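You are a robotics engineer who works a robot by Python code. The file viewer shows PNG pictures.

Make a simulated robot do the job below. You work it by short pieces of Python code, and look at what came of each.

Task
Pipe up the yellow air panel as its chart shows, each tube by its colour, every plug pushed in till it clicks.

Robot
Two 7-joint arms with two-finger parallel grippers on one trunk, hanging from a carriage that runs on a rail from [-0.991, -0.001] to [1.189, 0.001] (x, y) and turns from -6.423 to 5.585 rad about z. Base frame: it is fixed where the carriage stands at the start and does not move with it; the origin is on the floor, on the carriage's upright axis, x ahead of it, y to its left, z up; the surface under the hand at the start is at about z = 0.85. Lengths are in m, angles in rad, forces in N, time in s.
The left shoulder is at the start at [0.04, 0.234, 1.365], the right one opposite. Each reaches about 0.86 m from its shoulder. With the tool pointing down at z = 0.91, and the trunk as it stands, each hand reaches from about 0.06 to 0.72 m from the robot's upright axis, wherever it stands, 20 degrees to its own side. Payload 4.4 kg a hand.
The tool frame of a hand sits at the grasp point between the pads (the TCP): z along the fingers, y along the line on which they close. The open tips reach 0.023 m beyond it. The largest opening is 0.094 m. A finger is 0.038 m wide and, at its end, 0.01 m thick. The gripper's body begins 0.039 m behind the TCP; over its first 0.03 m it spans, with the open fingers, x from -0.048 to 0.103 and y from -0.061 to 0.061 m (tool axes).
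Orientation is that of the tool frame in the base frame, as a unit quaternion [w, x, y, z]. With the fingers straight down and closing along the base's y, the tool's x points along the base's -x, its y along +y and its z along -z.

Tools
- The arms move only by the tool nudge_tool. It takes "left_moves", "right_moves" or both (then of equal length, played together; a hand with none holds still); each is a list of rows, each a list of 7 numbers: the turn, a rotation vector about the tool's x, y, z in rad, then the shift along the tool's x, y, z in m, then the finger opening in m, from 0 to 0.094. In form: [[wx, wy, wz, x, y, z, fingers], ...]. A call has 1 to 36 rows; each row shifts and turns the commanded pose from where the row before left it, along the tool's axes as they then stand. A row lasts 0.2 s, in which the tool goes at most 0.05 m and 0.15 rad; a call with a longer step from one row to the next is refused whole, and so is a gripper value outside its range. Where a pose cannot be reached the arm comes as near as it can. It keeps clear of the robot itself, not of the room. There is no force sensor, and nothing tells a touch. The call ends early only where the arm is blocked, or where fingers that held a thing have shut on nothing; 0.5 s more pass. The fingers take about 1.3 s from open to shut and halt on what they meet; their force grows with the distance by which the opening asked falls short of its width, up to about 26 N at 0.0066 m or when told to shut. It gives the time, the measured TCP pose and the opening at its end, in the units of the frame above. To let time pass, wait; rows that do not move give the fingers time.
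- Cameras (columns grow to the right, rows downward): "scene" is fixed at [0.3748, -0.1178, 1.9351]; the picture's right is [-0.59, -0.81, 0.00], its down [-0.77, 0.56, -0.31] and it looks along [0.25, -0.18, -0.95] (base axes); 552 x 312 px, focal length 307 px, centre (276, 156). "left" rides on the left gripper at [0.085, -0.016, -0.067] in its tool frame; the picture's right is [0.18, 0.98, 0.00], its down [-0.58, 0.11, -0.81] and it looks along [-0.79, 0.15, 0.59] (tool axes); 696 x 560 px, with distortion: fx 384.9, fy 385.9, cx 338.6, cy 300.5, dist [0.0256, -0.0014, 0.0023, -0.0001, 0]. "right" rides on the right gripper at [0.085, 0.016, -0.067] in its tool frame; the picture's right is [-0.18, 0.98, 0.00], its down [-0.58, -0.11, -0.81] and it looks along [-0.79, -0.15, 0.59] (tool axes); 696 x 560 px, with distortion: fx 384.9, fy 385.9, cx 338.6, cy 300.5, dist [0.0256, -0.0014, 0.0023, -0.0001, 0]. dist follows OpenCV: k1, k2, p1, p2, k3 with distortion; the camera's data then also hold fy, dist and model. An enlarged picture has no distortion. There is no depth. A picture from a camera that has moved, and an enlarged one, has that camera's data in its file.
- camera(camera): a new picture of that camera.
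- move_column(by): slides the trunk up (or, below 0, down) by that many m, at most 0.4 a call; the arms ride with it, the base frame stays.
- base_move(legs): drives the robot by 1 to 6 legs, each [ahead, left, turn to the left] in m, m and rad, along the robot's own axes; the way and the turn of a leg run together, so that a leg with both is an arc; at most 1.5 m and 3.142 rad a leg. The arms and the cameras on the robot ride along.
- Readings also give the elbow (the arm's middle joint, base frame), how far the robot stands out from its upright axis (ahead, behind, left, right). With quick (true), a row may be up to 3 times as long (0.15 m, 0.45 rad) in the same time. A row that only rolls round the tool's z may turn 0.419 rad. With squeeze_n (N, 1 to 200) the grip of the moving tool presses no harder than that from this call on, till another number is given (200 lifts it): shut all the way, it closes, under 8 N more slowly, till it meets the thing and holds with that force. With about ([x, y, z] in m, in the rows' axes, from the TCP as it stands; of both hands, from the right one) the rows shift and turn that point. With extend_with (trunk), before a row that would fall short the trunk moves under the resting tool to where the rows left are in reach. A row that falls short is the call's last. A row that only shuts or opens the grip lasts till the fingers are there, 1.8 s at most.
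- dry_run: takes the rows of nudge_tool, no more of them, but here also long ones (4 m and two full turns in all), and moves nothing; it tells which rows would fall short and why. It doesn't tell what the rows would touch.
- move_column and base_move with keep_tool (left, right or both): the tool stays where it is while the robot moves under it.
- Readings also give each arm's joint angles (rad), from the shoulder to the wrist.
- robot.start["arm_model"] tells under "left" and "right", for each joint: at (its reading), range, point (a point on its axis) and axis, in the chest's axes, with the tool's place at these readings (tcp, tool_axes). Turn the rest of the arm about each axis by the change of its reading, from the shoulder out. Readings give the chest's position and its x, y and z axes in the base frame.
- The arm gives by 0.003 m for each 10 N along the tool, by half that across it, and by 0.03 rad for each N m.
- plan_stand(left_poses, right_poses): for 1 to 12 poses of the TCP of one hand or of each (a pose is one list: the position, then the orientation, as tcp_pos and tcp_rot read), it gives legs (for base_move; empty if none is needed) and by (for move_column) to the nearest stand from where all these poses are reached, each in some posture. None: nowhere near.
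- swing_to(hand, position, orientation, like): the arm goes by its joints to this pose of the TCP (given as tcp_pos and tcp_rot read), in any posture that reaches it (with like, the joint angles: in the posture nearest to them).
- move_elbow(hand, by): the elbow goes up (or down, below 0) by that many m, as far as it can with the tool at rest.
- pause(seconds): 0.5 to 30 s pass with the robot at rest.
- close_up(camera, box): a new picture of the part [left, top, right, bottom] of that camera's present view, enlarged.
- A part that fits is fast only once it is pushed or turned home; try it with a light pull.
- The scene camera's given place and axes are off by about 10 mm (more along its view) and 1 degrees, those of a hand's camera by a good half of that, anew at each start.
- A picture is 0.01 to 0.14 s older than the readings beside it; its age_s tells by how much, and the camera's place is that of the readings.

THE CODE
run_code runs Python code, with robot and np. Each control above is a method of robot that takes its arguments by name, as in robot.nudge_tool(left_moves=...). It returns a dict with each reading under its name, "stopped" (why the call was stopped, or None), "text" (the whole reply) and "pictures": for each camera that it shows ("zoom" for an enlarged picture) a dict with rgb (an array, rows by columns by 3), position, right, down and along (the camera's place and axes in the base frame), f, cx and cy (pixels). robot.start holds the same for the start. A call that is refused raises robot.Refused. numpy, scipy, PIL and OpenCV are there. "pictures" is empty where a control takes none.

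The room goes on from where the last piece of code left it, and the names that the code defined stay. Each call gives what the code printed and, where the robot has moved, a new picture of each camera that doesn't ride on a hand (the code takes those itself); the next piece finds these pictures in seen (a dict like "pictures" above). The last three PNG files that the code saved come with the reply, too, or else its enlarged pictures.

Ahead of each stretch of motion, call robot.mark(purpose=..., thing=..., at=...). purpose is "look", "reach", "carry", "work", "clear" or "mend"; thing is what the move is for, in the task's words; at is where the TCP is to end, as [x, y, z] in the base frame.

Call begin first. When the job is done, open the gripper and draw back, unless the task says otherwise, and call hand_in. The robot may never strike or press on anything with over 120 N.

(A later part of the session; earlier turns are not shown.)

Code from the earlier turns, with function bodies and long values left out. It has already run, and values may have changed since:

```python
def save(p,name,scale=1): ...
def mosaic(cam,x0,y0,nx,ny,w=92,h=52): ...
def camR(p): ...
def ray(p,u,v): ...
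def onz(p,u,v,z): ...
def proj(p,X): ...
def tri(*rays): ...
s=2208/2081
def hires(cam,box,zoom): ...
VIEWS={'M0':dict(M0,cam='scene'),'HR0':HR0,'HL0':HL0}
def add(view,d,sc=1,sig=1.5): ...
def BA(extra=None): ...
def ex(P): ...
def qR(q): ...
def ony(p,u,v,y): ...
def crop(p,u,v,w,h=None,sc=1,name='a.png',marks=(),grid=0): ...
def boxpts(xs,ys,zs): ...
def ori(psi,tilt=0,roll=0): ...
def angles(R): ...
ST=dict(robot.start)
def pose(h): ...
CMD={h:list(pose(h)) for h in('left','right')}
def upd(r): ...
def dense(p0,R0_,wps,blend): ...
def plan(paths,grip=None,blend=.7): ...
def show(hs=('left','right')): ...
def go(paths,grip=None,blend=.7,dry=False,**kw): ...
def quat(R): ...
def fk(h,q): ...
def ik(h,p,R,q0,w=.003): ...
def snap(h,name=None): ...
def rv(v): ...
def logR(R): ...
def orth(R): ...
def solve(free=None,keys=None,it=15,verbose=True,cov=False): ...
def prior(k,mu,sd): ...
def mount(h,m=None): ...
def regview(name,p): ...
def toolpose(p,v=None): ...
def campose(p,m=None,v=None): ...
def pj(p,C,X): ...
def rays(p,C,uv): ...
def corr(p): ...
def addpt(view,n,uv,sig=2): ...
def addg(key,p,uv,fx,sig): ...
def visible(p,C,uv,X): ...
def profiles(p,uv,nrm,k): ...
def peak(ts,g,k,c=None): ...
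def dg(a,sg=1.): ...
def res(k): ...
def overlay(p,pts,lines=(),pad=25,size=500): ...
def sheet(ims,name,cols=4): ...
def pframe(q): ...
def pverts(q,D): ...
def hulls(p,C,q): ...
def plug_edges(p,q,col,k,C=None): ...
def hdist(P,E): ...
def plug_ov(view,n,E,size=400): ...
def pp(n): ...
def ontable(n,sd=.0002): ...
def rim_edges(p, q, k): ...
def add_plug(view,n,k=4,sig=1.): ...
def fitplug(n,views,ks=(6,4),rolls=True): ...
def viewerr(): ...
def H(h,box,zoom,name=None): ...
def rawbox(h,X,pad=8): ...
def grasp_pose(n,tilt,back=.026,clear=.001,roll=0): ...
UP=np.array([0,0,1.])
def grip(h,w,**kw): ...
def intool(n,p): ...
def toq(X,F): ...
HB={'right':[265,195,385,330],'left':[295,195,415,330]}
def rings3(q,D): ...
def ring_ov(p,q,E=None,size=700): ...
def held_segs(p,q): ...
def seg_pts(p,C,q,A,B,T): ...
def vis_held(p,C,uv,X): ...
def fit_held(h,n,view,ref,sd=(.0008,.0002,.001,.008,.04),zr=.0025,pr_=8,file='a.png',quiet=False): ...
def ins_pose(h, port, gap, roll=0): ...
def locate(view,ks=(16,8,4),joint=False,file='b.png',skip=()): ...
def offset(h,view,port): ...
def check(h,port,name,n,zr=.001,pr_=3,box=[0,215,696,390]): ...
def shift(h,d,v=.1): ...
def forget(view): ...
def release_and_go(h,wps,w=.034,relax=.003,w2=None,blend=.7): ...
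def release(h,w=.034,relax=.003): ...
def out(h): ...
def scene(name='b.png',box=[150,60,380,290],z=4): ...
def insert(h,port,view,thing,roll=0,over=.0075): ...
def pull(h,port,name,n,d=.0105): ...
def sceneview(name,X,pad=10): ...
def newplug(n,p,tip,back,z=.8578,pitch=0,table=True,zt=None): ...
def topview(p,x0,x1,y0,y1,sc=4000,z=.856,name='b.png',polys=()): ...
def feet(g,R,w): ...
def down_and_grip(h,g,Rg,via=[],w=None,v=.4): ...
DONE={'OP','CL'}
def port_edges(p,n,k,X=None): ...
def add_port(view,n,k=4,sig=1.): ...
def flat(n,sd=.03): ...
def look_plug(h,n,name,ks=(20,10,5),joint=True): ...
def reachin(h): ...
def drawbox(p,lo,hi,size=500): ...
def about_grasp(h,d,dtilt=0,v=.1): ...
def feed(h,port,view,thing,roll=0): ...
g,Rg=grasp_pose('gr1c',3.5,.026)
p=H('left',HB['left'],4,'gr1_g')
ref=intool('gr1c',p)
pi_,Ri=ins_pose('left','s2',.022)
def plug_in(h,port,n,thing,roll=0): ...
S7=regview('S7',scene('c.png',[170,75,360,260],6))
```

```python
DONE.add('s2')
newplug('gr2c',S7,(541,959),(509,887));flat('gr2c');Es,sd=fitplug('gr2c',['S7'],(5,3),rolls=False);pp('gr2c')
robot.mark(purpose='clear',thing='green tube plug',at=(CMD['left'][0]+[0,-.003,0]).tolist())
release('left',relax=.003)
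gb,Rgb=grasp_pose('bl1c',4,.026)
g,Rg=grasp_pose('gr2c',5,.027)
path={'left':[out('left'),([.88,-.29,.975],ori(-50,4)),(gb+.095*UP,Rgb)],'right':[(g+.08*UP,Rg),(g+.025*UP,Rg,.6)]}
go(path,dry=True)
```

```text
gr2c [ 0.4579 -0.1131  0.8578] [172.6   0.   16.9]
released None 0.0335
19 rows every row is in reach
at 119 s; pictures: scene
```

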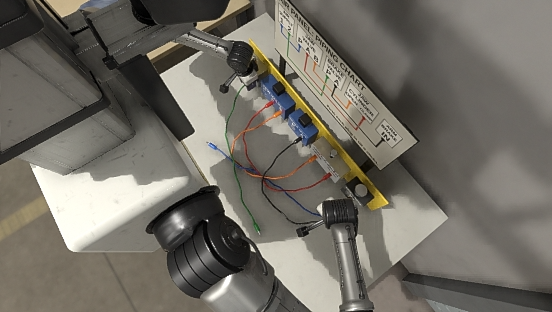

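```python
path={'left':[out('left'),([.91,-.29,.97],ori(-50,4)),([.88,-.15,.965],Rgb)],'right':[(g+.08*UP,Rg),(g+.025*UP,Rg,.6)]}
robot.mark(purpose='reach',thing='green tube plug',at=g.tolist())
go(path,{'left':.034,'right':.030})
look_plug('right','gr2c','gr2_h');snap('right');
```

```text
t 123.1 19 rows; stopped: None
left p [ 0.8801 -0.1494  0.9652] ang [19.83  4.05 -0.13] err mm [0.1 0.6 0.2] deg [-0.1  -0.09 -0.13] grip 0.0335 q [-0.496, 0.641, -0.56, 2.395, 0.166, -1.689, 2.773] elbow [1.114, 0.0675, 1.141]
right p [ 0.4881 -0.1165  0.899 ] ang [172.77   5.17  -0.02] err mm [ 1.76  0.27 -2.07] deg [0.04 0.17 0.2 ] grip 0.0298 q [-0.346, 0.607, -0.869, 2.182, 0.047, -1.578, 2.658] elbow [0.2363, 0.0697, 1.1171]
cost 485.8 n 395
gr2c [ 0.4581 -0.1128  0.8579] [171.5  -0.7  26.8]
tcp [-0.5  0.2  0. ] [-1. -1.  1.] viacam [ 0.2 -1.1 -0.7] [ 0.  1. -1.] cmd [ 1.3  0.5 -2. ] [-0.  2.  5.]
right cam in tool [ 0.0834  0.0151 -0.0683] [-0.6766 -0.8149  1.6098]
at 123 s; pictures: scene, a.png, right.png
```

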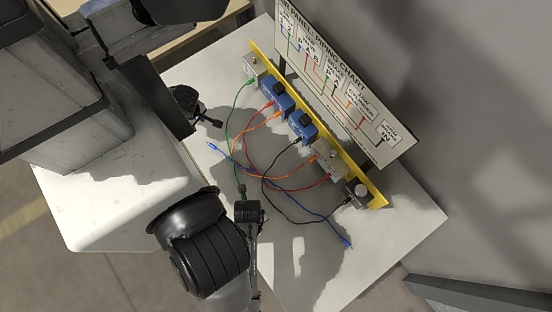

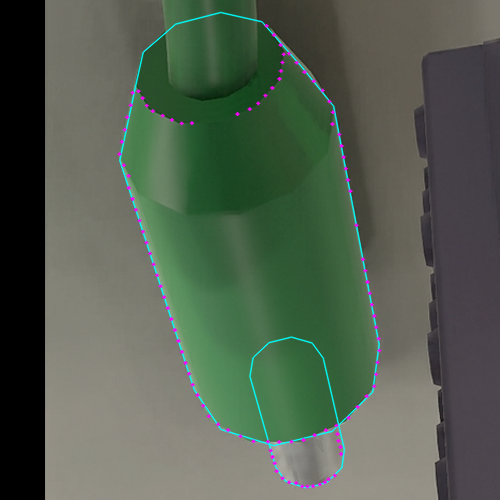

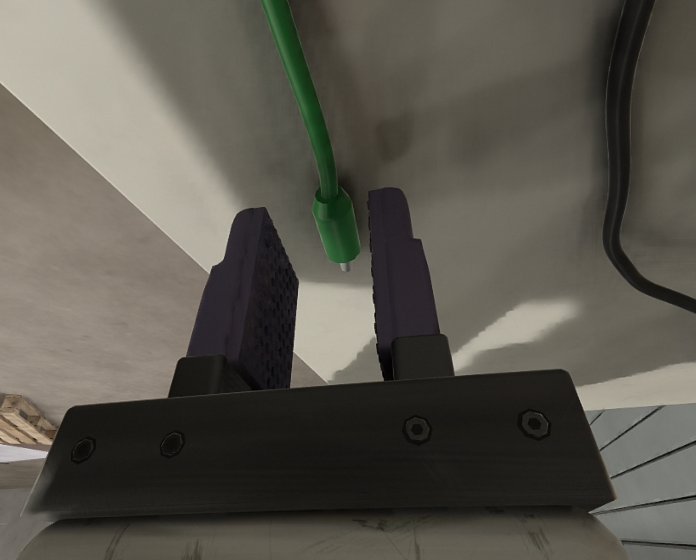

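```python
g,Rg=grasp_pose('gr2c',5,.027)
down_and_grip('right',g,Rg,v=.35)
p=H('right',HB['right'],4,'gr2_g');ref=intool('gr2c',p)
fit_held('right','gr2g','gr2_g',ref);print(reachin('right'))
assert .0125<ST['right_grip_width']<.0145
pi_,Ri=ins_pose('right','bP',.022,-12)
path={'right':[(g+[.006,-.01,.07],ori(177,5),.55),([.58,-.25,.975],ori(-140,5,-5),.8),(pi_+[0,.045,.025],Ri,.7),(pi_+[0,.02,0],Ri,.5),(pi_,Ri,.35)]}
txt=robot.dry_run(**plan(path)[0])['text'];print(txt);assert 'every row' in txt
robot.mark(purpose='carry',thing='green tube plug to BRAKE VALVE P',at=pi_.tolist())
go(path)
check('right','bP','bP_a','gr2g',zr=.002,pr_=6,box=[0,180,696,400]);snap('right');
```

```text
t 124.9 stopped None
right p [ 0.4848 -0.1187  0.8769] ang [171.5    5.17   0.04] err mm [-1.69 -1.62  0.8 ] deg [-0.01  0.17 -0.  ] grip 0.0137 q [-0.347, 0.592, -0.857, 2.107, 0.045, -1.515, 2.663] elbow [0.2435, 0.0713, 1.1135]
ref [-25.39  -1.29  21.68] [0.02 5.83] tip [-39.32  -1.28  23.11]
now [-25.63   0.1   21.68] [-0.11  6.57] tip [-39.54   0.07  23.29] sd [0.56 0.2  0.36] [0.25 0.5  1.72] res px 0.51 73 score 0.48
[15.3, 14.6]
every row is in reach
t 129.7 22 rows; stopped: None
right p [ 0.6816 -0.3766  0.9303] ang [-90.39   6.65 -12.26] err mm [-1.69 -1.7   1.76] deg [-0.06  0.26 -0.37] grip 0.0136 q [0.593, 0.108, -1.361, 1.522, 0.426, -1.726, 1.246] elbow [0.4098, -0.2435, 1.1185]
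[('jB', 60, 0.28), ('bP', 9, 0.47), ('OP', 52, 0.24)]
tcp [-0.5 -0.2  0.3] [ 1. -3.  1.] viacam [ 0.8 -0.6 -0.1] [-1.  3. -1.] cmd [-2.2 -1.9  2. ] [-0.  1. -6.]
ref [-25.63   0.1   21.68] [-0.11  6.57] tip [-39.54   0.07  23.29]
now [-25.97   0.11  21.73] [-0.22  6.12] tip [-39.89   0.06  23.22] sd [0.21 0.6  0.31] [0.36 0.44 2.28] res px 0.51 64 score 0.56
shoulder-port mm [-2.35 19.73  2.03] tip-port [-2.46  5.73  2.16] axis deg [-0.44  0.5 ]
right cam in tool [ 0.0847  0.0146 -0.0677] [-0.6813 -0.8125  1.6122]
at 130 s; pictures: scene, b.png, a.png, right.png
```

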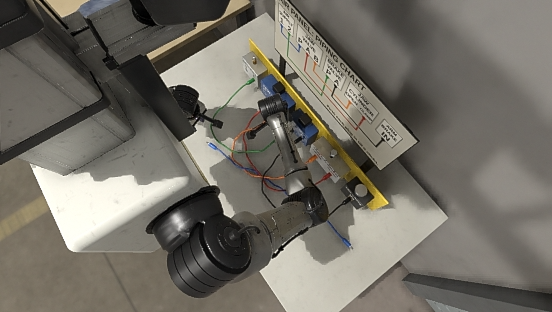

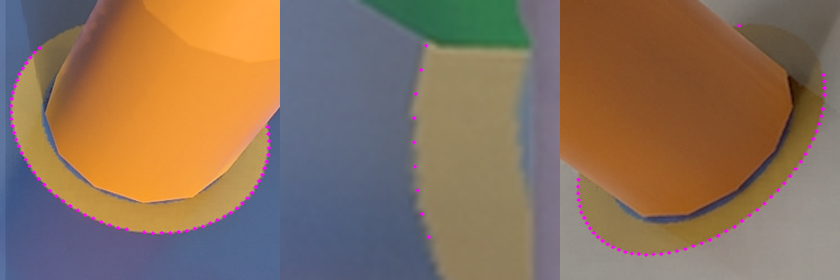

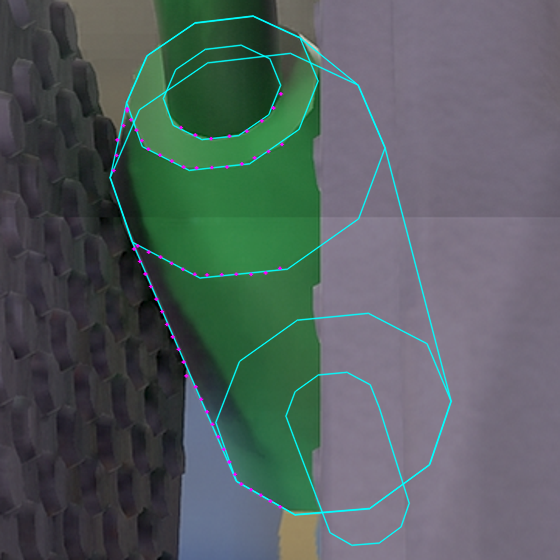

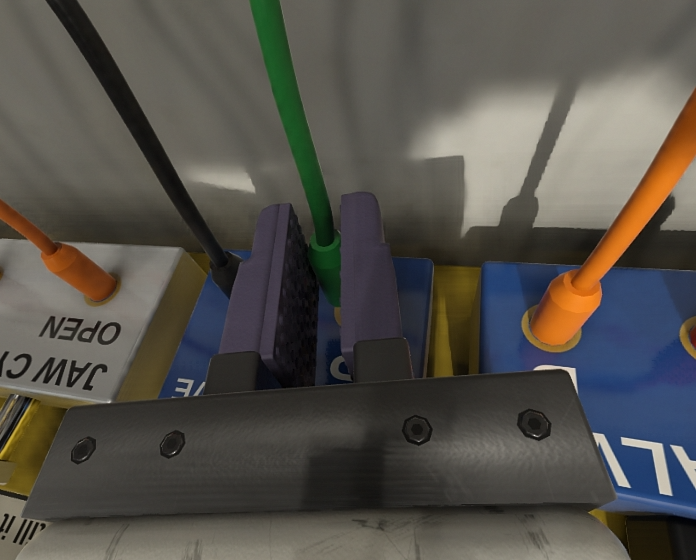

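```python
plug_in('right','bP','gr2g','green tube plug into BRAKE VALVE P',-12);
```

```text
t 131.4 6 rows; stopped: None
right p [ 0.6826 -0.39    0.9287] ang [-89.56   5.98 -11.89] err mm [-0.72  3.7  -0.06] deg [ 0.15 -0.11  0.41] grip 0.0136 q [0.611, 0.093, -1.347, 1.47, 0.445, -1.702, 1.21] elbow [0.4161, -0.2478, 1.1202]
[('jB', 65, 0.34), ('bP', 28, 0.32), ('bA', 19, 0.32), ('OP', 53, 0.2)]
tcp [ 0.5 -0.5 -0.1] [ 0. -1. -2.] viacam [ 0.4 -1.5 -0.5] [-0. -0. -1.] cmd [-0.2  3.2 -0.2] [ 3. -2.  5.]
ref [-25.97   0.11  21.73] [-0.22  6.12] tip [-39.89   0.06  23.22]
now [-26.38   0.09  21.53] [-0.17  4.51] tip [-40.33   0.05  22.63] sd [0.21 0.58 0.32] [0.36 0.48 2.35] res px 0.51 65 score 0.63
shoulder-port mm [-0.04  5.81 -0.07] tip-port [ 0.07 -8.19  0.29] axis deg [0.43 1.45]
t 132.5 4 rows; stopped: None
right p [ 0.6839 -0.3969  0.93  ] ang [-89.65   5.18 -12.04] err mm [0.55 8.3  0.67] deg [0.93 0.04 0.15] grip 0.0136 q [0.621, 0.08, -1.335, 1.44, 0.457, -1.7, 1.192] elbow [0.4181, -0.257, 1.1247]
[('jB', 65, 0.34), ('bP', 11, 0.25), ('bA', 24, 0.35), ('OP', 54, 0.22)]
tcp [-0.6  0.3 -0.9] [-0. -0. -2.] viacam [ 1.4 -1.4 -1.1] [ 0. -1. -1.] cmd [-0.   8.6 -0.3] [16.  1.  1.]
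ref [-26.38   0.09  21.53] [-0.17  4.51] tip [-40.33   0.05  22.63]
now [-26.58   0.07  21.55] [-0.09  4.21] tip [-40.54   0.04  22.58] sd [0.21 0.58 0.32] [0.36 0.46 2.37] res px 0.55 64 score 0.72
shoulder-port mm [ 0.   -0.19  0.1 ] tip-port [  0.09 -14.19   0.33] axis deg [0.36 0.96]
t 133.4 3 rows; stopped: None
right p [ 0.6835 -0.3964  0.9295] ang [-89.74   6.17 -11.72] err mm [ 0.15 -3.2   0.17] deg [-0.03 -0.28  0.27] grip 0.0136 q [0.611, 0.091, -1.34, 1.463, 0.44, -1.695, 1.201] elbow [0.4155, -0.25, 1.1212]
[('jB', 65, 0.32), ('bP', 11, 0.21), ('bA', 24, 0.21), ('OP', 53, 0.24)]
tcp [-0.5  0.2 -0.9] [-0.  0.  0.] viacam [ 0.  -0.7 -0.5] [ 0.  0. -1.] cmd [-0.4 -3.  -0.7] [-1. -5.  5.]
ref [-26.58   0.07  21.55] [-0.09  4.21] tip [-40.54   0.04  22.58]
now [-26.74   0.07  21.69] [-0.06  4.25] tip [-40.7    0.05  22.73] sd [0.21 0.58 0.32] [0.36 0.46 2.4 ] res px 0.52 64 score 0.74
shoulder-port mm [-0.11 -0.25 -0.06] tip-port [  0.04 -14.24   0.4 ] axis deg [0.61 1.89]
at 133 s; pictures: scene, b.png, a.png
```

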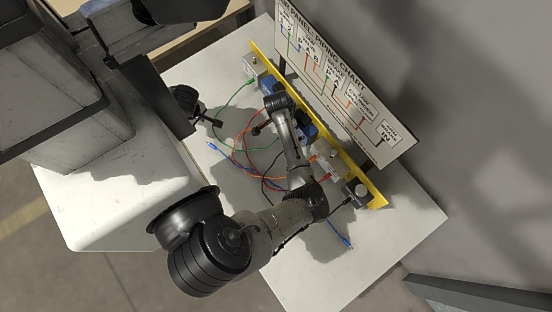

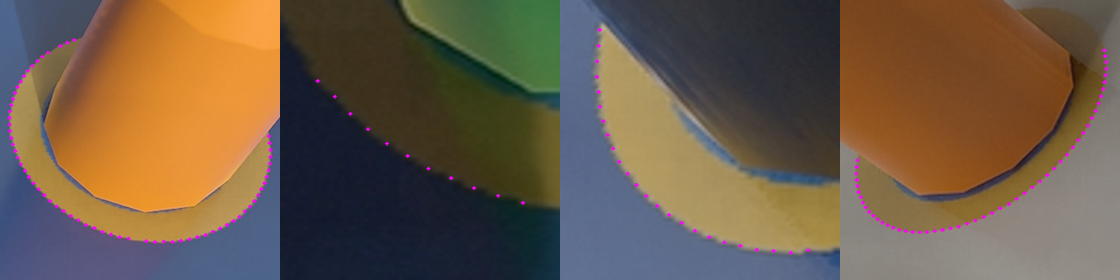

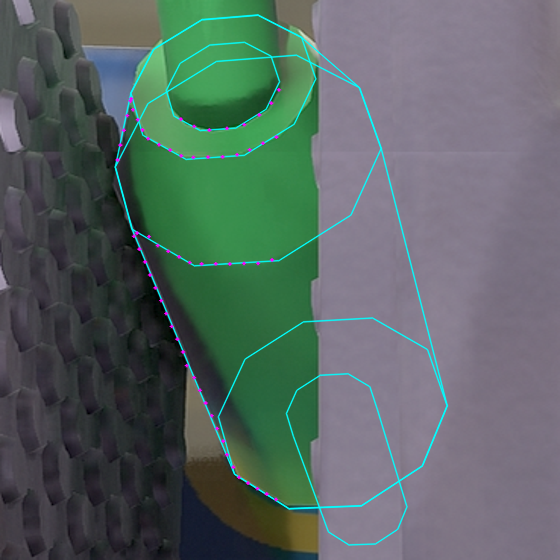

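```python
DONE.add('bP')
robot.mark(purpose='clear',thing='green tube plug',at=[.29,-.28,1.05])
release('right',relax=.003)
go({'right':[out('right'),([.62,-.34,1.0],ori(-88,5,-6)),([.29,-.28,1.05],ori(-70,5))]})
S8=regview('S8',scene('c.png',[170,75,360,260],6))
topview(S8,.66,.9,-.24,-.1,polys=feet(gb,Rgb,.024))
```

```text
released None 0.0337
t 138.0 16 rows; stopped: None
right p [ 0.2903 -0.28    1.0501] ang [-69.95   4.7    0.07] err mm [0.3 0.  0.1] deg [0.3  0.03 0.05] grip 0.0337 q [0.44, 1.389, -1.119, 2.286, 0.922, -1.136, 0.592] elbow [0.062, -0.0654, 1.344]
at 138 s; pictures: scene, c.png, b.png
```

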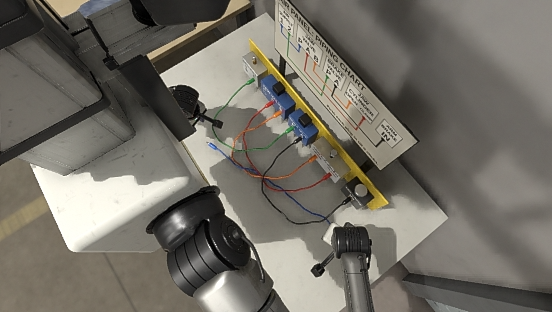

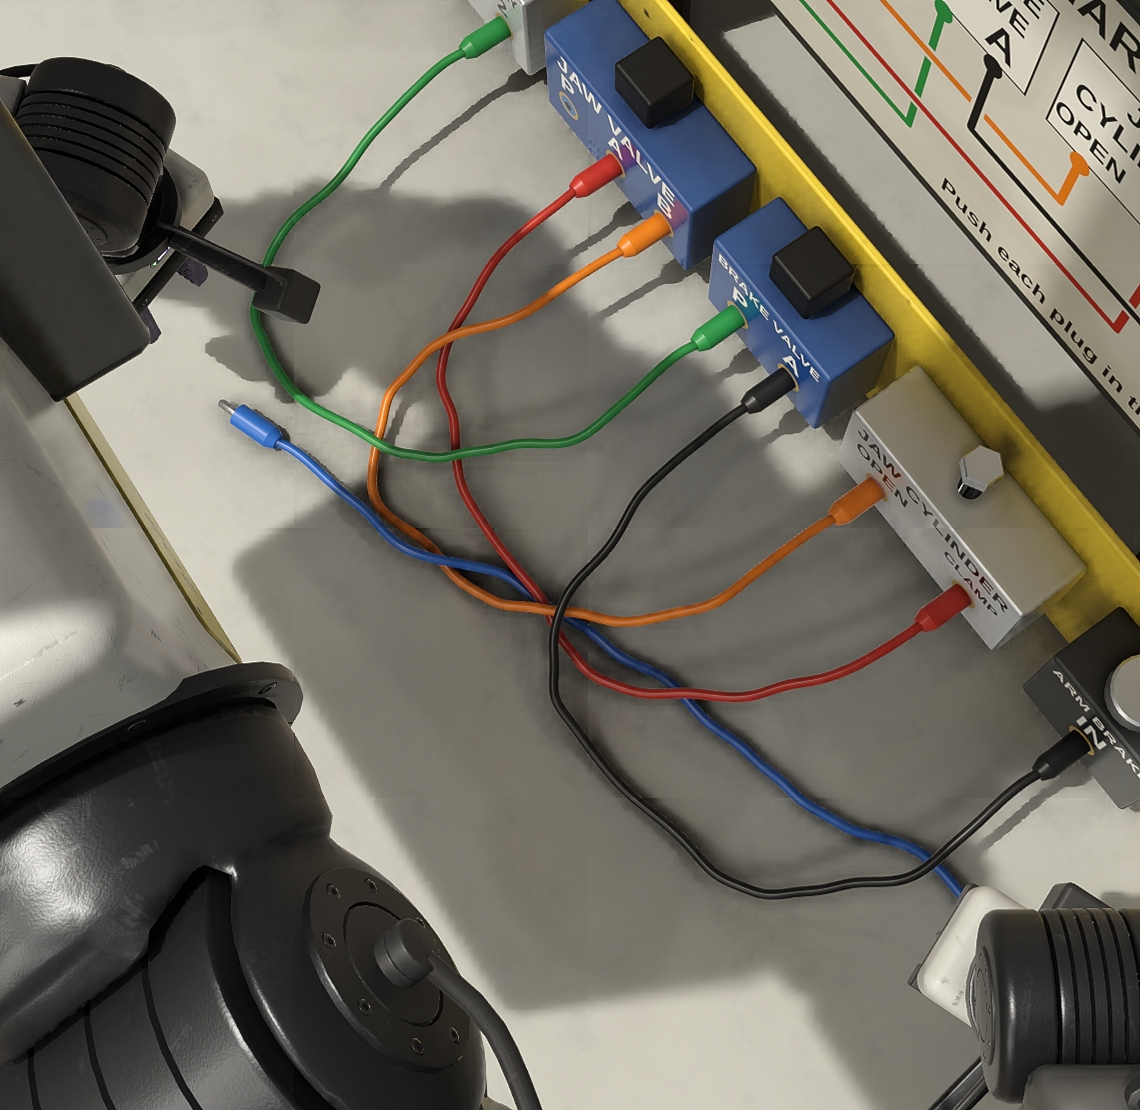

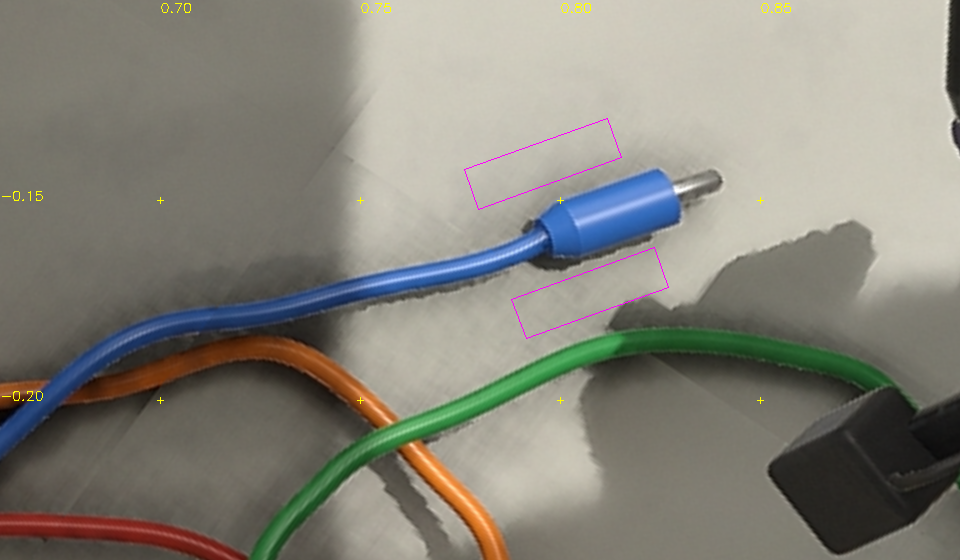

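```python
robot.mark(purpose='reach',thing='blue tube plug',at=gb.tolist())
go({'left':[(gb+.04*UP,Rgb,.7),(gb+.022*UP,Rgb,.5)]},{'left':.023})
look_plug('left','bl1c','bl1_h');snap('left');
```

```text
t 139.9 8 rows; stopped: None
left p [ 0.8007 -0.156   0.8989] ang [19.7   4.18 -0.03] err mm [0.55 1.67 1.13] deg [ 0.04 -0.18 -0.26] grip 0.0229 q [-0.476, 0.305, -0.592, 2.131, -0.072, -1.634, 2.613] elbow [0.9989, 0.0901, 1.0916]
cost 502.6 n 413
bl1c [ 0.8257 -0.1486  0.8579] [18.8  0.1 21.4]
tcp [ 0.3  0.5 -0.1] [-2.  1. -1.] viacam [ 1.5 -0.6  0.6] [ 2. -1.  1.] cmd [0.9 2.2 1. ] [-1. -2. -5.]
left cam in tool [ 0.0856 -0.0159 -0.0684] [-0.7752 -0.6451  1.2765]
at 140 s; pictures: scene, a.png, left.png
```

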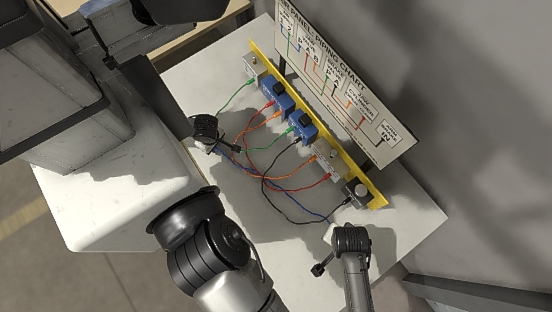

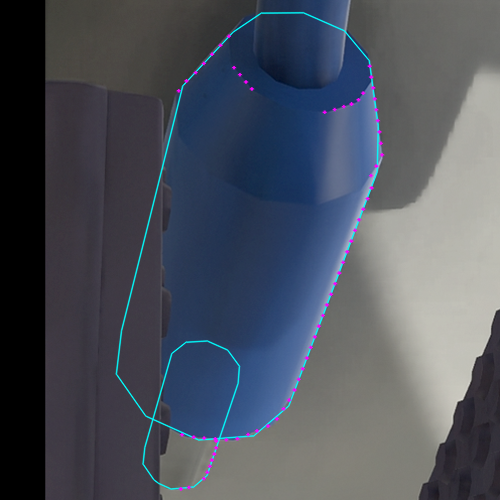

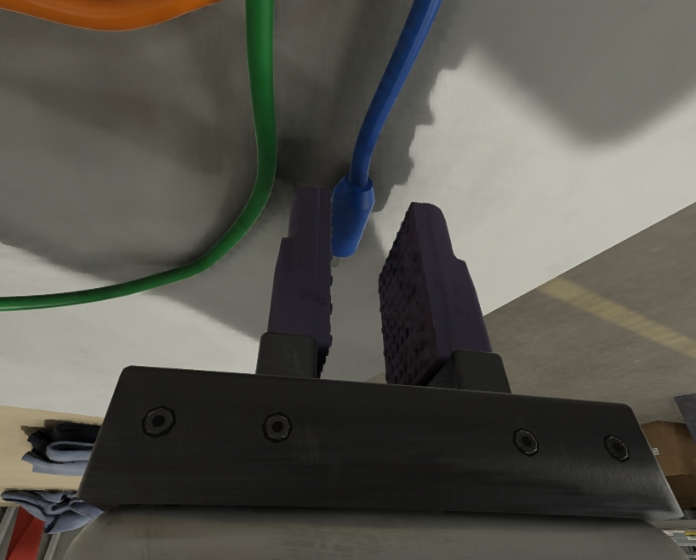

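```python
CMD['left'][0]=(CMD['left'][0]+VIEWS['bl1_h']['cmd'][0])/2
g,Rg=grasp_pose('bl1c',4,.026)
down_and_grip('left',g,Rg,v=.35)
p=H('left',HB['left'],4,'bl1_g');ref=intool('bl1c',p)
fit_held('left','bl1g','bl1_g',ref);print(reachin('left'))
assert .0125<ST['left_grip_width']<.0145
path={'left':[(g+[.02,.005,.035],ori(15,4),.5),([1.05,-.125,.92],ori(0,4),.7),([1.21,-.125,.93],ori(-5,4),.5)]}
txt=robot.dry_run(**plan(path)[0])['text'];print(txt);assert 'every row' in txt
robot.mark(purpose='work',thing='blue tube, drawn out from under the other tubes',at=[1.21,-.125,.93])
go(path)
S9=regview('S9',scene('c.png',[170,75,360,260],6));snap('left');
```

```text
t 141.7 stopped None
left p [ 0.8002 -0.1551  0.8772] ang [19.13  4.05 -0.1 ] err mm [0.34 2.34 1.4 ] deg [-0.08 -0.08  0.34] grip 0.0135 q [-0.469, 0.298, -0.59, 2.056, -0.072, -1.567, 2.602] elbow [0.9955, 0.0881, 1.0872]
ref [-25.69  -2.15  19.47] [-0.34  3.98] tip [-39.66  -2.23  20.44]
now [-25.18   0.04  19.83] [-0.27  3.47] tip [-39.15  -0.03  20.68] sd [0.5  0.29 0.36] [0.3  0.55 2.29] res px 0.49 59 score 0.58
[19.2, 18.9]
every row is in reach
t 146.4 22 rows; stopped: None
left p [ 1.2095 -0.122   0.9309] ang [-4.93  4.35  0.19] err mm [-0.5  3.   0.9] deg [ 0.16 -0.37  0.07] grip 0.0135 q [-1.143, 0.925, 0.337, 1.922, 0.798, -0.916, 1.7] elbow [1.2112, 0.1246, 1.3064]
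left cam in tool [ 0.0852 -0.0182 -0.0679] [-0.7804 -0.6469  1.2736]
at 146 s; pictures: scene, a.png, c.png, left.png
```

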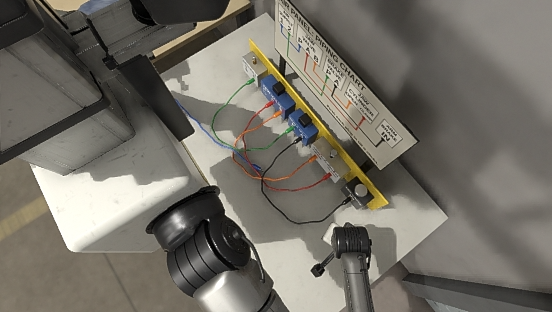

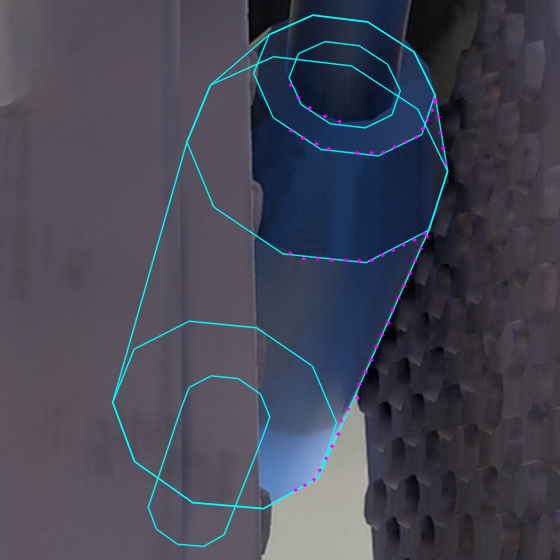

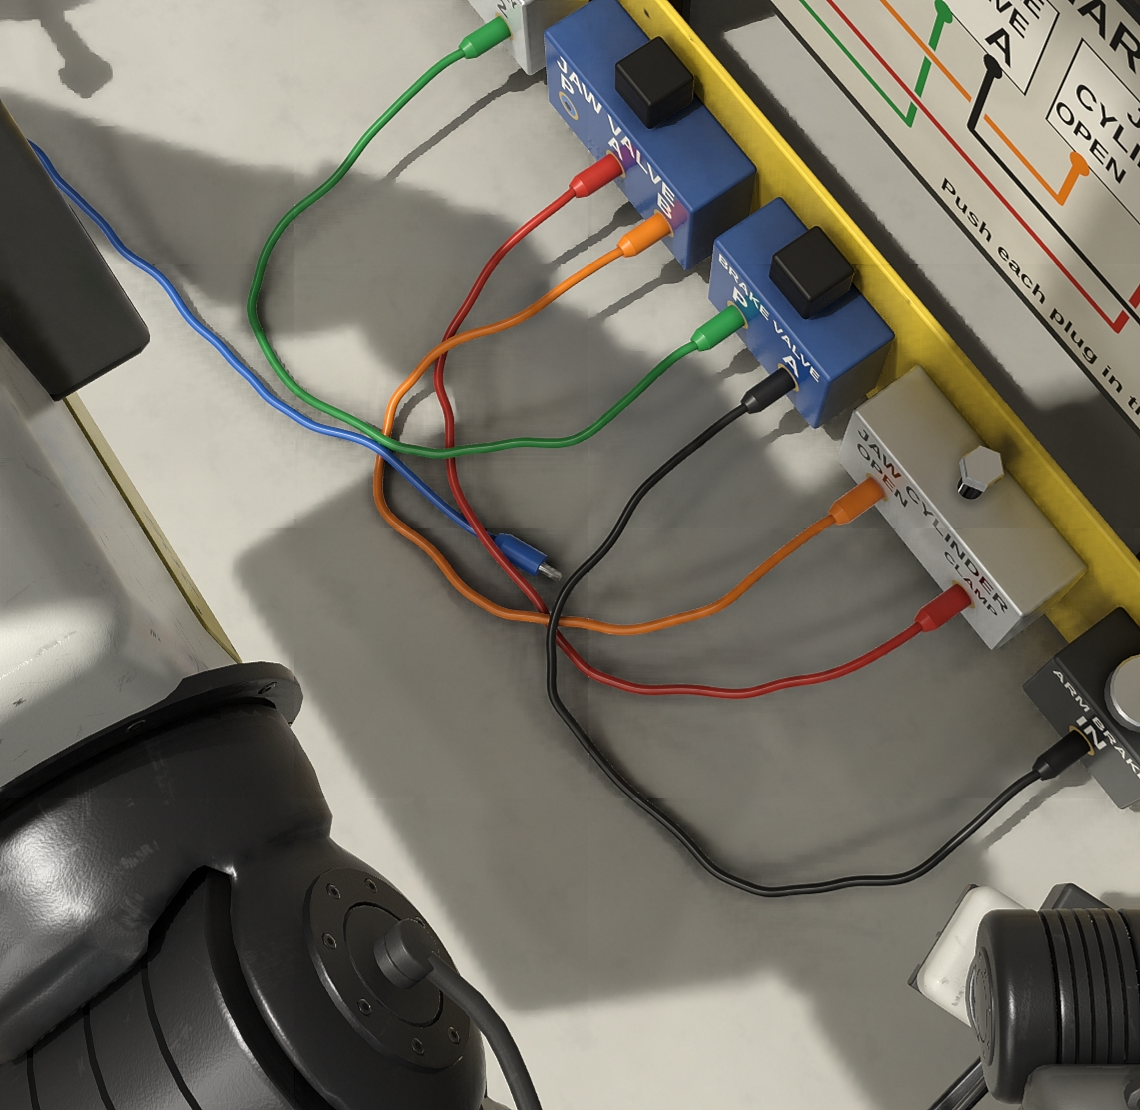

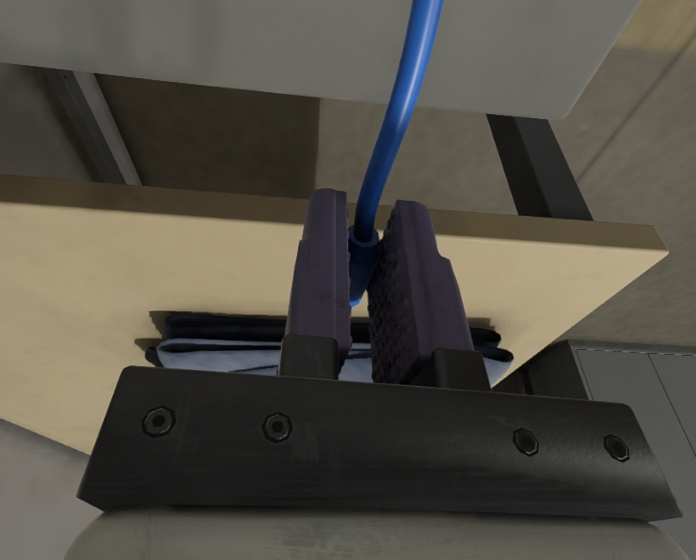

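```python
X,e=tri(ray(corr(VIEWS['M0']),681*s,10*s),ray(corr(VIEWS['HL0']),1263,1355),ray(corr(VIEWS['HL2']),1843,779));print('wood table corner',X,e)
assert X[2]<.87
CMD['left']=[CMD['left'][0]+[0,.002,.001],CMD['left'][1]]
path={'left':[([1.26,-.115,.955],ori(-3,4),.4),([1.36,-.09,1.04],ori(0,4),.5)]}
txt=robot.dry_run(**plan(path)[0])['text'];print(txt);assert 'every row' in txt
robot.mark(purpose='work',thing='blue tube, drawn out from under the other tubes',at=[1.36,-.09,1.04])
go(path)
S10=regview('S10',scene('c.png',[170,75,330,230],6));
```

```text
wood table corner [ 0.8    -0.214   1.2099] [0.24713918832848564, 0.29510227322841687, 0.10572779363444622]
Traceback (most recent call last):
  File "code74", line 3, in <module>
    assert X[2]<.87
           ^^^^^^^^
AssertionError
at 146 s; pictures: none, as the robot has not moved
```

```python
X,e=tri(ray(corr(VIEWS['M0']),681*s,10*s),ray(corr(VIEWS['HL2']),217,781));print('wood table corner',X,e)
X2,e=tri(ray(corr(VIEWS['HL0']),1263,1355),ray(corr(VIEWS['HL2']),1843,779),ray(robot.camera(camera='left')['pictures']['left'],669,252));print(X2,e)
assert X[2]<.87 and X2[2]<.87
CMD['left']=[CMD['left'][0]+[0,.002,.001],CMD['left'][1]]
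path={'left':[([1.26,-.115,.955],ori(-3,4),.4),([1.36,-.09,1.04],ori(0,4),.5)]}
txt=robot.dry_run(**plan(path)[0])['text'];print(txt);assert 'every row' in txt
robot.mark(purpose='work',thing='blue tube, drawn out from under the other tubes',at=[1.36,-.09,1.04])
go(path)
S10=regview('S10',scene('c.png',[170,75,330,230],6));
```

```text
wood table corner [ 1.3608 -0.7051  0.7513] [0.005657545917719608, 0.005657545917719442]
[1.3241 0.1385 0.7827] [0.006887868781562781, 0.009400555025388184, 0.01595756690849198]
every row is in reach
t 149.7 14 rows; stopped: None
left p [ 1.3593 -0.0891  1.0396] ang [-0.11  3.78  0.  ] err mm [-0.7  0.9 -0.4] deg [ 0.    0.22 -0.11] grip 0.0135 q [-0.866, 0.581, 1.031, 1.721, 0.935, -1.525, 0.934] elbow [1.1371, 0.1602, 1.2208]
at 150 s; pictures: scene, c.png
```

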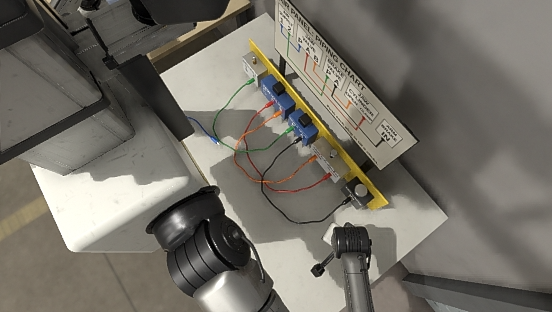

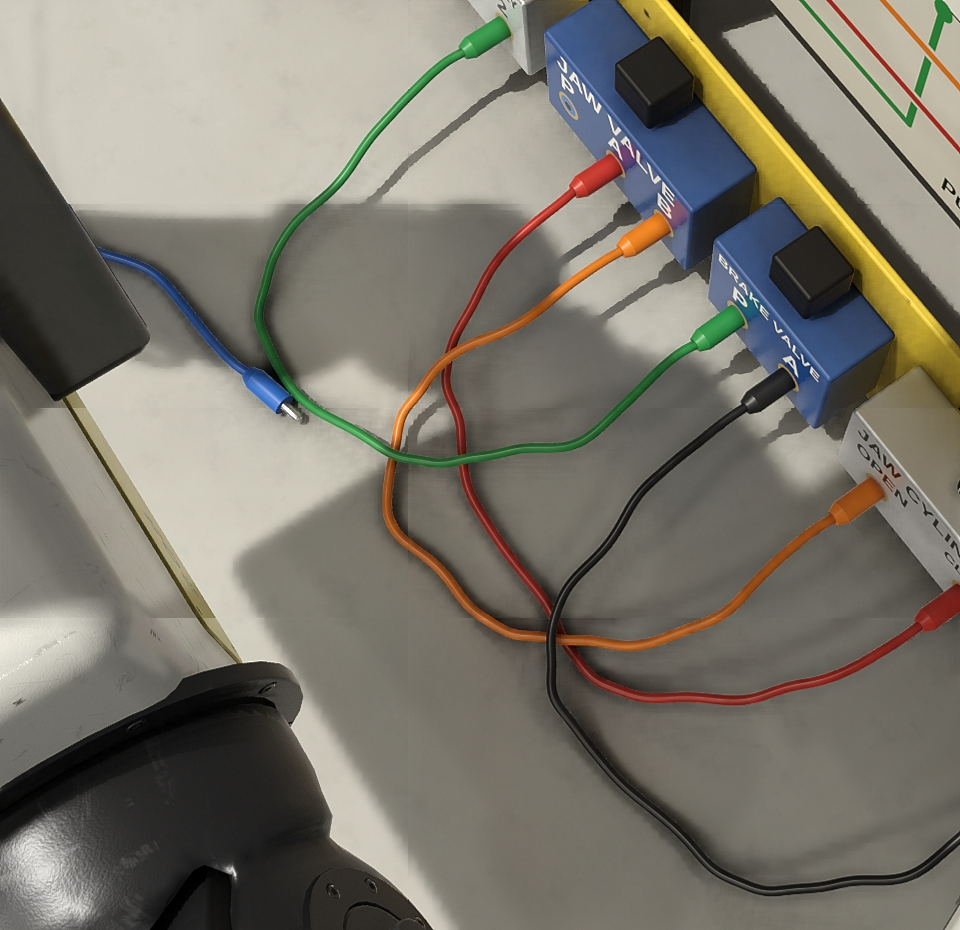

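```python
pi_,Ri=ins_pose('left','s1',.023)
path={'left':[([1.425,-.10,1.13],ori(0,4),.6),([1.27,-.27,1.06],ori(-30,4),.85),([1.06,-.325,.955],ori(-80,4),.8),(pi_+[0,.025,.002],Ri,.6),(pi_,Ri,.35)]}
txt=robot.dry_run(**plan(path)[0])['text'];print(txt);assert 'every row' in txt
robot.mark(purpose='carry',thing='blue tube plug to AIR SUPPLY 1',at=pi_.tolist())
go(path)
check('left','s1','s1_a','bl1g',zr=.003,pr_=8);snap('left');
S11=regview('S11',scene('c.png',[150,40,300,170],6));
```

```text
every row is in reach
t 155.7 28 rows; stopped: None
left p [ 0.9754 -0.3771  0.9276] ang [-89.75   3.41   0.15] err mm [ 1.03 -1.33 -0.98] deg [ 0.06 -0.15  0.25] grip 0.0135 q [-0.031, 0.688, -0.396, 1.864, 0.579, -1.482, 0.538] elbow [1.1243, -0.0813, 1.1251]
[('s2', 64, 0.22), ('jP', 112, 0.28)]
tcp [ 0.8 -0.4  0.6] [ 0.  2. -1.] viacam [-2.7  1.6 -0.1] [-1.  1.  1.] cmd [ 1.8 -1.7 -0.4] [ 1. -0.  3.]
ref [-25.18   0.04  19.83] [-0.27  3.47] tip [-39.15  -0.03  20.68]
now [-25.19  -0.03  19.7 ] [-0.01  3.09] tip [-39.17  -0.03  20.45] sd [0.16 0.55 0.37] [0.3  0.56 2.47] res px 0.48 62 score 0.82
shoulder-port mm [ 1.81 21.3  -0.32] tip-port [ 1.86  7.3  -0.24] axis deg [0.17 0.31]
left cam in tool [ 0.0832 -0.0139 -0.0694] [-0.7775 -0.6465  1.2766]
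at 156 s; pictures: scene, a.png, left.png, c.png
```

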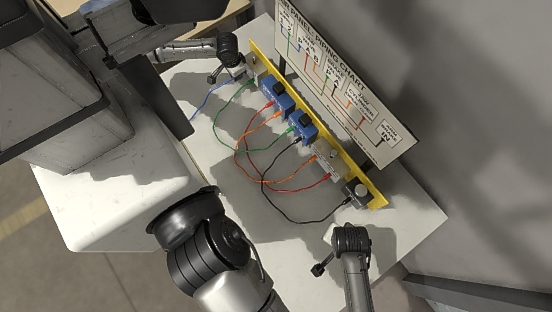

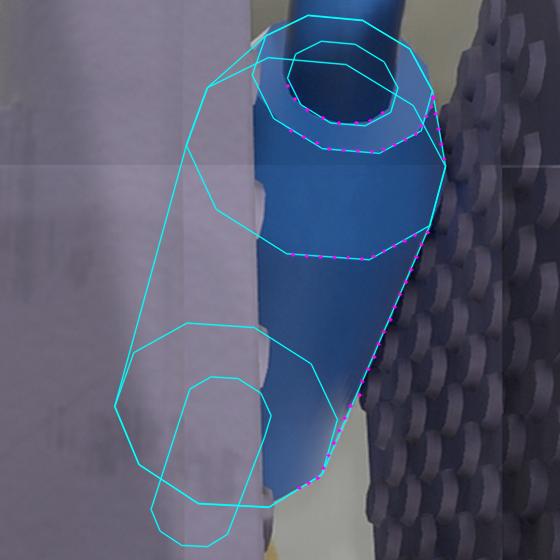

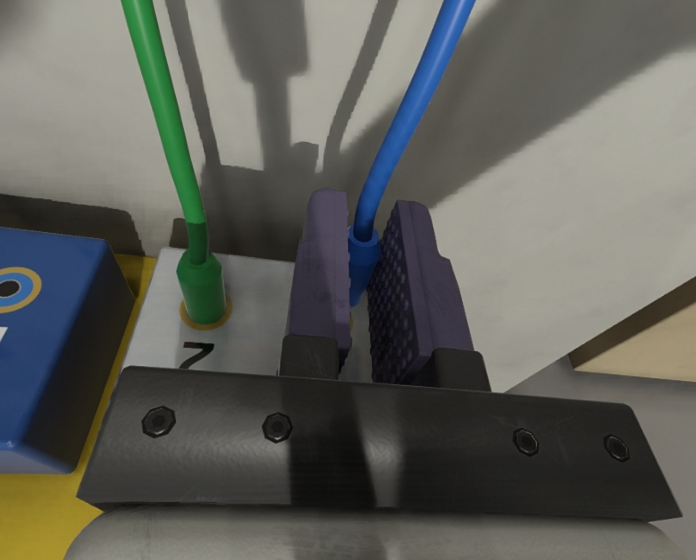

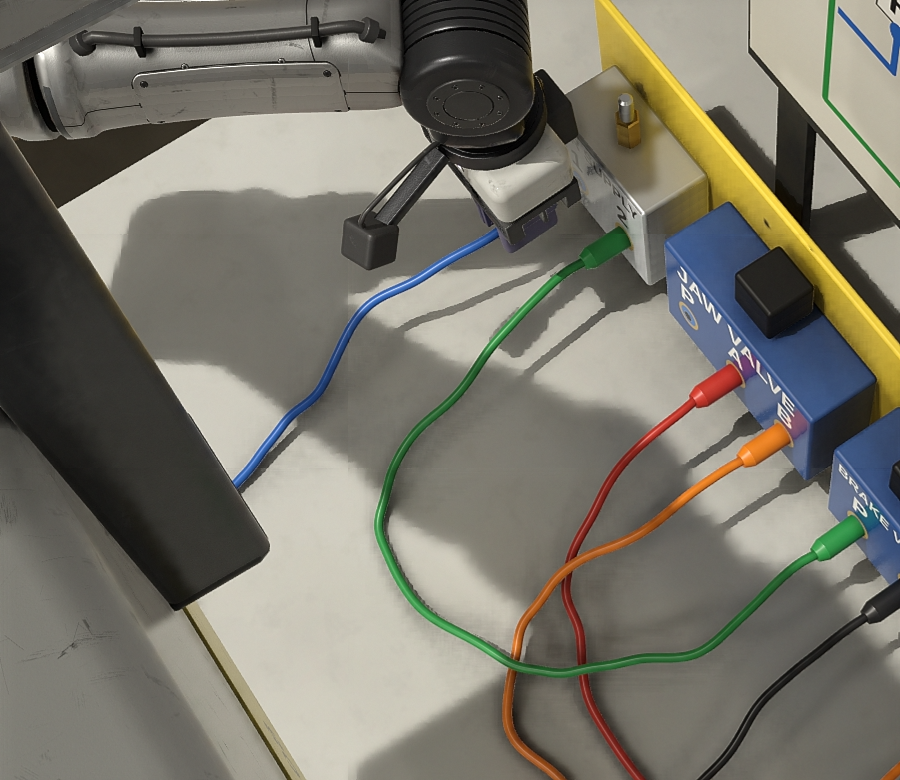

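```python
plug_in('left','s1','bl1g','blue tube plug into AIR SUPPLY 1')
S12=regview('S12',scene('c.png',[150,40,300,170],6))
for u,v in[(240,487),(290,417),(320,388)]: print(onz(corr(S11),u,v,.855))
```

```text
t 157.4 6 rows; stopped: None
left p [ 0.9739 -0.3933  0.9284] ang [-89.84   3.16   0.08] err mm [-0.54  2.59 -0.22] deg [-0.07 -0.08  0.16] grip 0.0135 q [0.017, 0.668, -0.408, 1.824, 0.583, -1.496, 0.52] elbow [1.1183, -0.0934, 1.1248]
[('s1', 23, 0.26), ('s2', 65, 0.27), ('jP', 76, 0.3)]
tcp [0.4 0.1 0. ] [-1. -0. -2.] viacam [-0.8  1.2 -0. ] [1. 2. 1.] cmd [-0.2  2.7 -0.2] [-2. -1.  1.]
ref [-25.19  -0.03  19.7 ] [-0.01  3.09] tip [-39.17  -0.03  20.45]
now [-25.17  -0.01  19.49] [0.02 2.47] tip [-39.16  -0.    20.09] sd [0.16 0.54 0.37] [0.29 0.57 2.43] res px 0.35 62 score 0.83
shoulder-port mm [-0.11  5.72  0.06] tip-port [-0.1  -8.28  0.24] axis deg [0.07 0.75]
t 158.5 4 rows; stopped: None
left p [ 0.9738 -0.3995  0.9284] ang [-89.99   2.51   0.24] err mm [-0.75  7.89 -0.66] deg [ 0.58 -0.24  0.01] grip 0.0135 q [0.047, 0.66, -0.414, 1.798, 0.592, -1.51, 0.506] elbow [1.1156, -0.0998, 1.121]
[('s1', 14, 0.21), ('s2', 65, 0.34)]
tcp [ 0.7 -0.4  0.1] [-1.  2. -2.] viacam [-1.4  1.4  1.7] [ 1. -1.  1.] cmd [-0.1  7.5 -0.5] [ 9. -2. -2.]
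ref [-25.17  -0.01  19.49] [0.02 2.47] tip [-39.16  -0.    20.09]
now [-25.07   0.    19.36] [-0.03  2.17] tip [-39.06  -0.01  19.89] sd [0.16 0.54 0.38] [0.3  0.58 2.42] res px 0.47 62 score 0.83
shoulder-port mm [ 0.03 -0.74  0.02] tip-port [ -0.01 -14.74   0.12] axis deg [-0.15  0.42]
t 159.4 3 rows; stopped: None
left p [ 0.9738 -0.3992  0.9279] ang [-90.08   3.41   0.16] err mm [-0.75 -3.81 -1.16] deg [-0.32 -0.16 -0.08] grip 0.0135 q [0.028, 0.665, -0.41, 1.81, 0.583, -1.491, 0.513] elbow [1.1164, -0.0991, 1.1239]
[('s1', 19, 0.17), ('s2', 63, 0.31)]
tcp [ 0.7 -0.5  0.1] [-1.  2. -0.] viacam [-2.   1.7  0.9] [ 1. -1. -1.] cmd [-0.1 -4.3 -1. ] [-7. -1. -2.]
ref [-25.07   0.    19.36] [-0.03  2.17] tip [-39.06  -0.01  19.89]
now [-25.03   0.    19.35] [-0.02  2.23] tip [-39.02  -0.    19.9 ] sd [0.16 0.54 0.36] [0.3  0.56 2.41] res px 0.47 62 score 0.82
shoulder-port mm [ 0.02 -0.74 -0.06] tip-port [ -0.01 -14.73   0.24] axis deg [-0.12  1.25]
[ 0.9493 -0.1387  0.855 ]
[ 0.9723 -0.1905  0.855 ]
[ 0.9785 -0.2173  0.855 ]
at 159 s; pictures: scene, b.png, a.png, c.png
```

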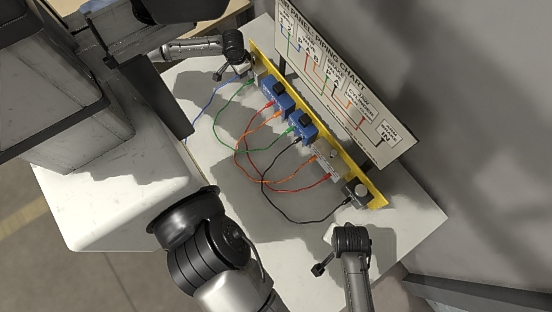

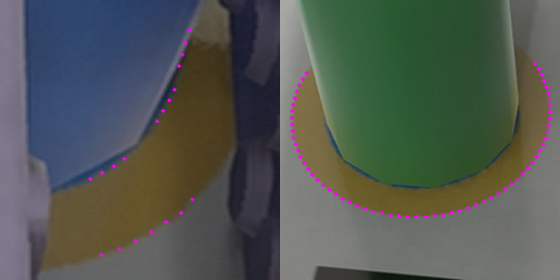

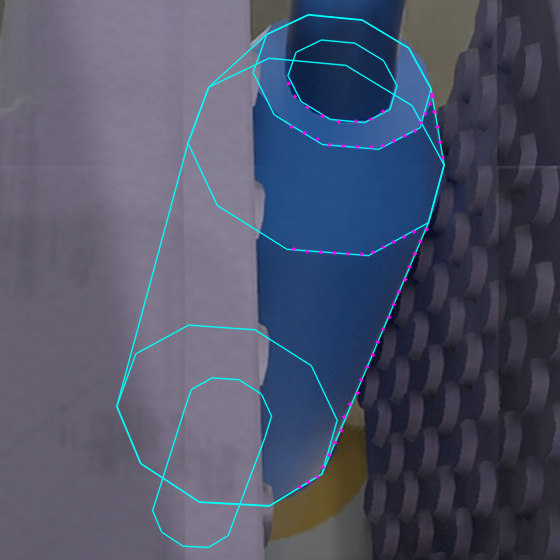

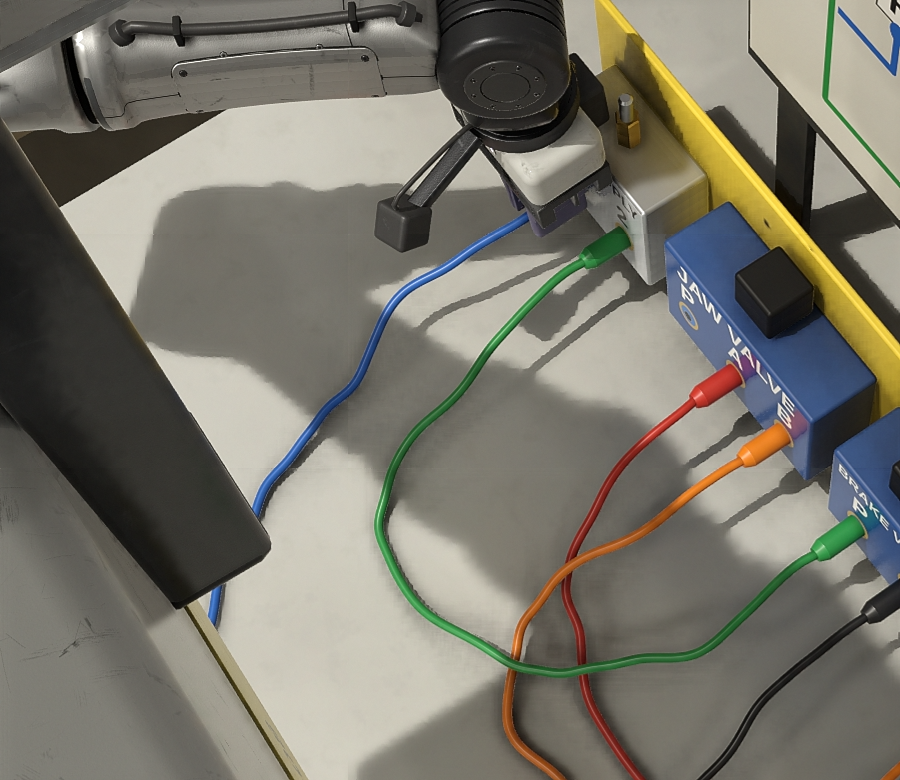

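```python
DONE.add('s1')
print(onz(corr(S12),213,625,.854),onz(corr(S12),221,585,.854),onz(corr(S12),258,512,.854))
robot.mark(purpose='clear',thing='blue tube plug',at=(CMD['left'][0]+[0,-.004,0]).tolist())
release('left',relax=.004)
path={'left':[out('left'),([.94,-.25,.975],ori(-140,2)),([.825,-.04,.935],ori(-218,0))]}
go(path,dry=True)
```

```text
[ 0.8798 -0.076   0.854 ] [ 0.8997 -0.0939  0.854 ] [ 0.9283 -0.1388  0.854 ]
released None 0.0337
22 rows every row is in reach
at 160 s; pictures: scene
```

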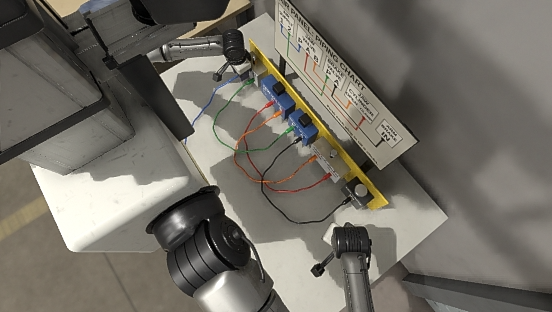

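```python
robot.mark(purpose='reach',thing='blue tube plug',at=[.825,-.04,.935])
go(path,{'left':lambda s_:.034 if s_<.4 else .05})
snap('left');
```

```text
t 165.0 22 rows; stopped: None
left p [ 0.8242 -0.0395  0.9332] ang [141.93  -0.07   0.22] err mm [-0.8  0.5 -1.8] deg [-0.22  0.07 -0.07] grip 0.0497 q [-0.23, 0.791, -1.335, 2.325, -0.065, -1.508, -0.782] elbow [1.1441, -0.0017, 1.1439]
left cam in tool [ 0.0843 -0.0144 -0.0675] [-0.7791 -0.6469  1.2748]
at 165 s; pictures: scene, left.png
```

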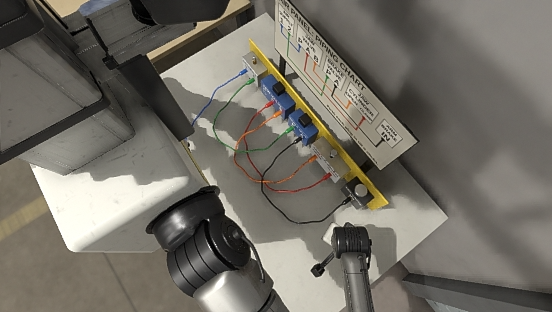

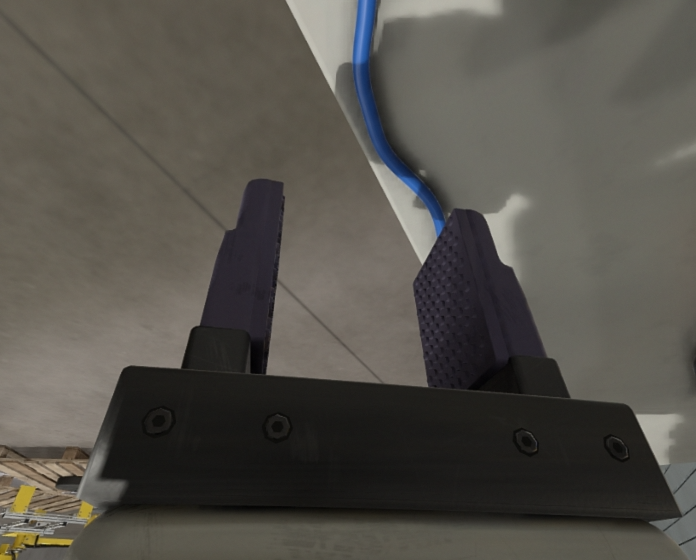

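```python
p=H('left',[280,0,600,400],2.5,'tail')
topview(p,.55,.9,-.14,.04,3000,.854,'b.png')
```

```text
at 165 s; pictures: b.png
```

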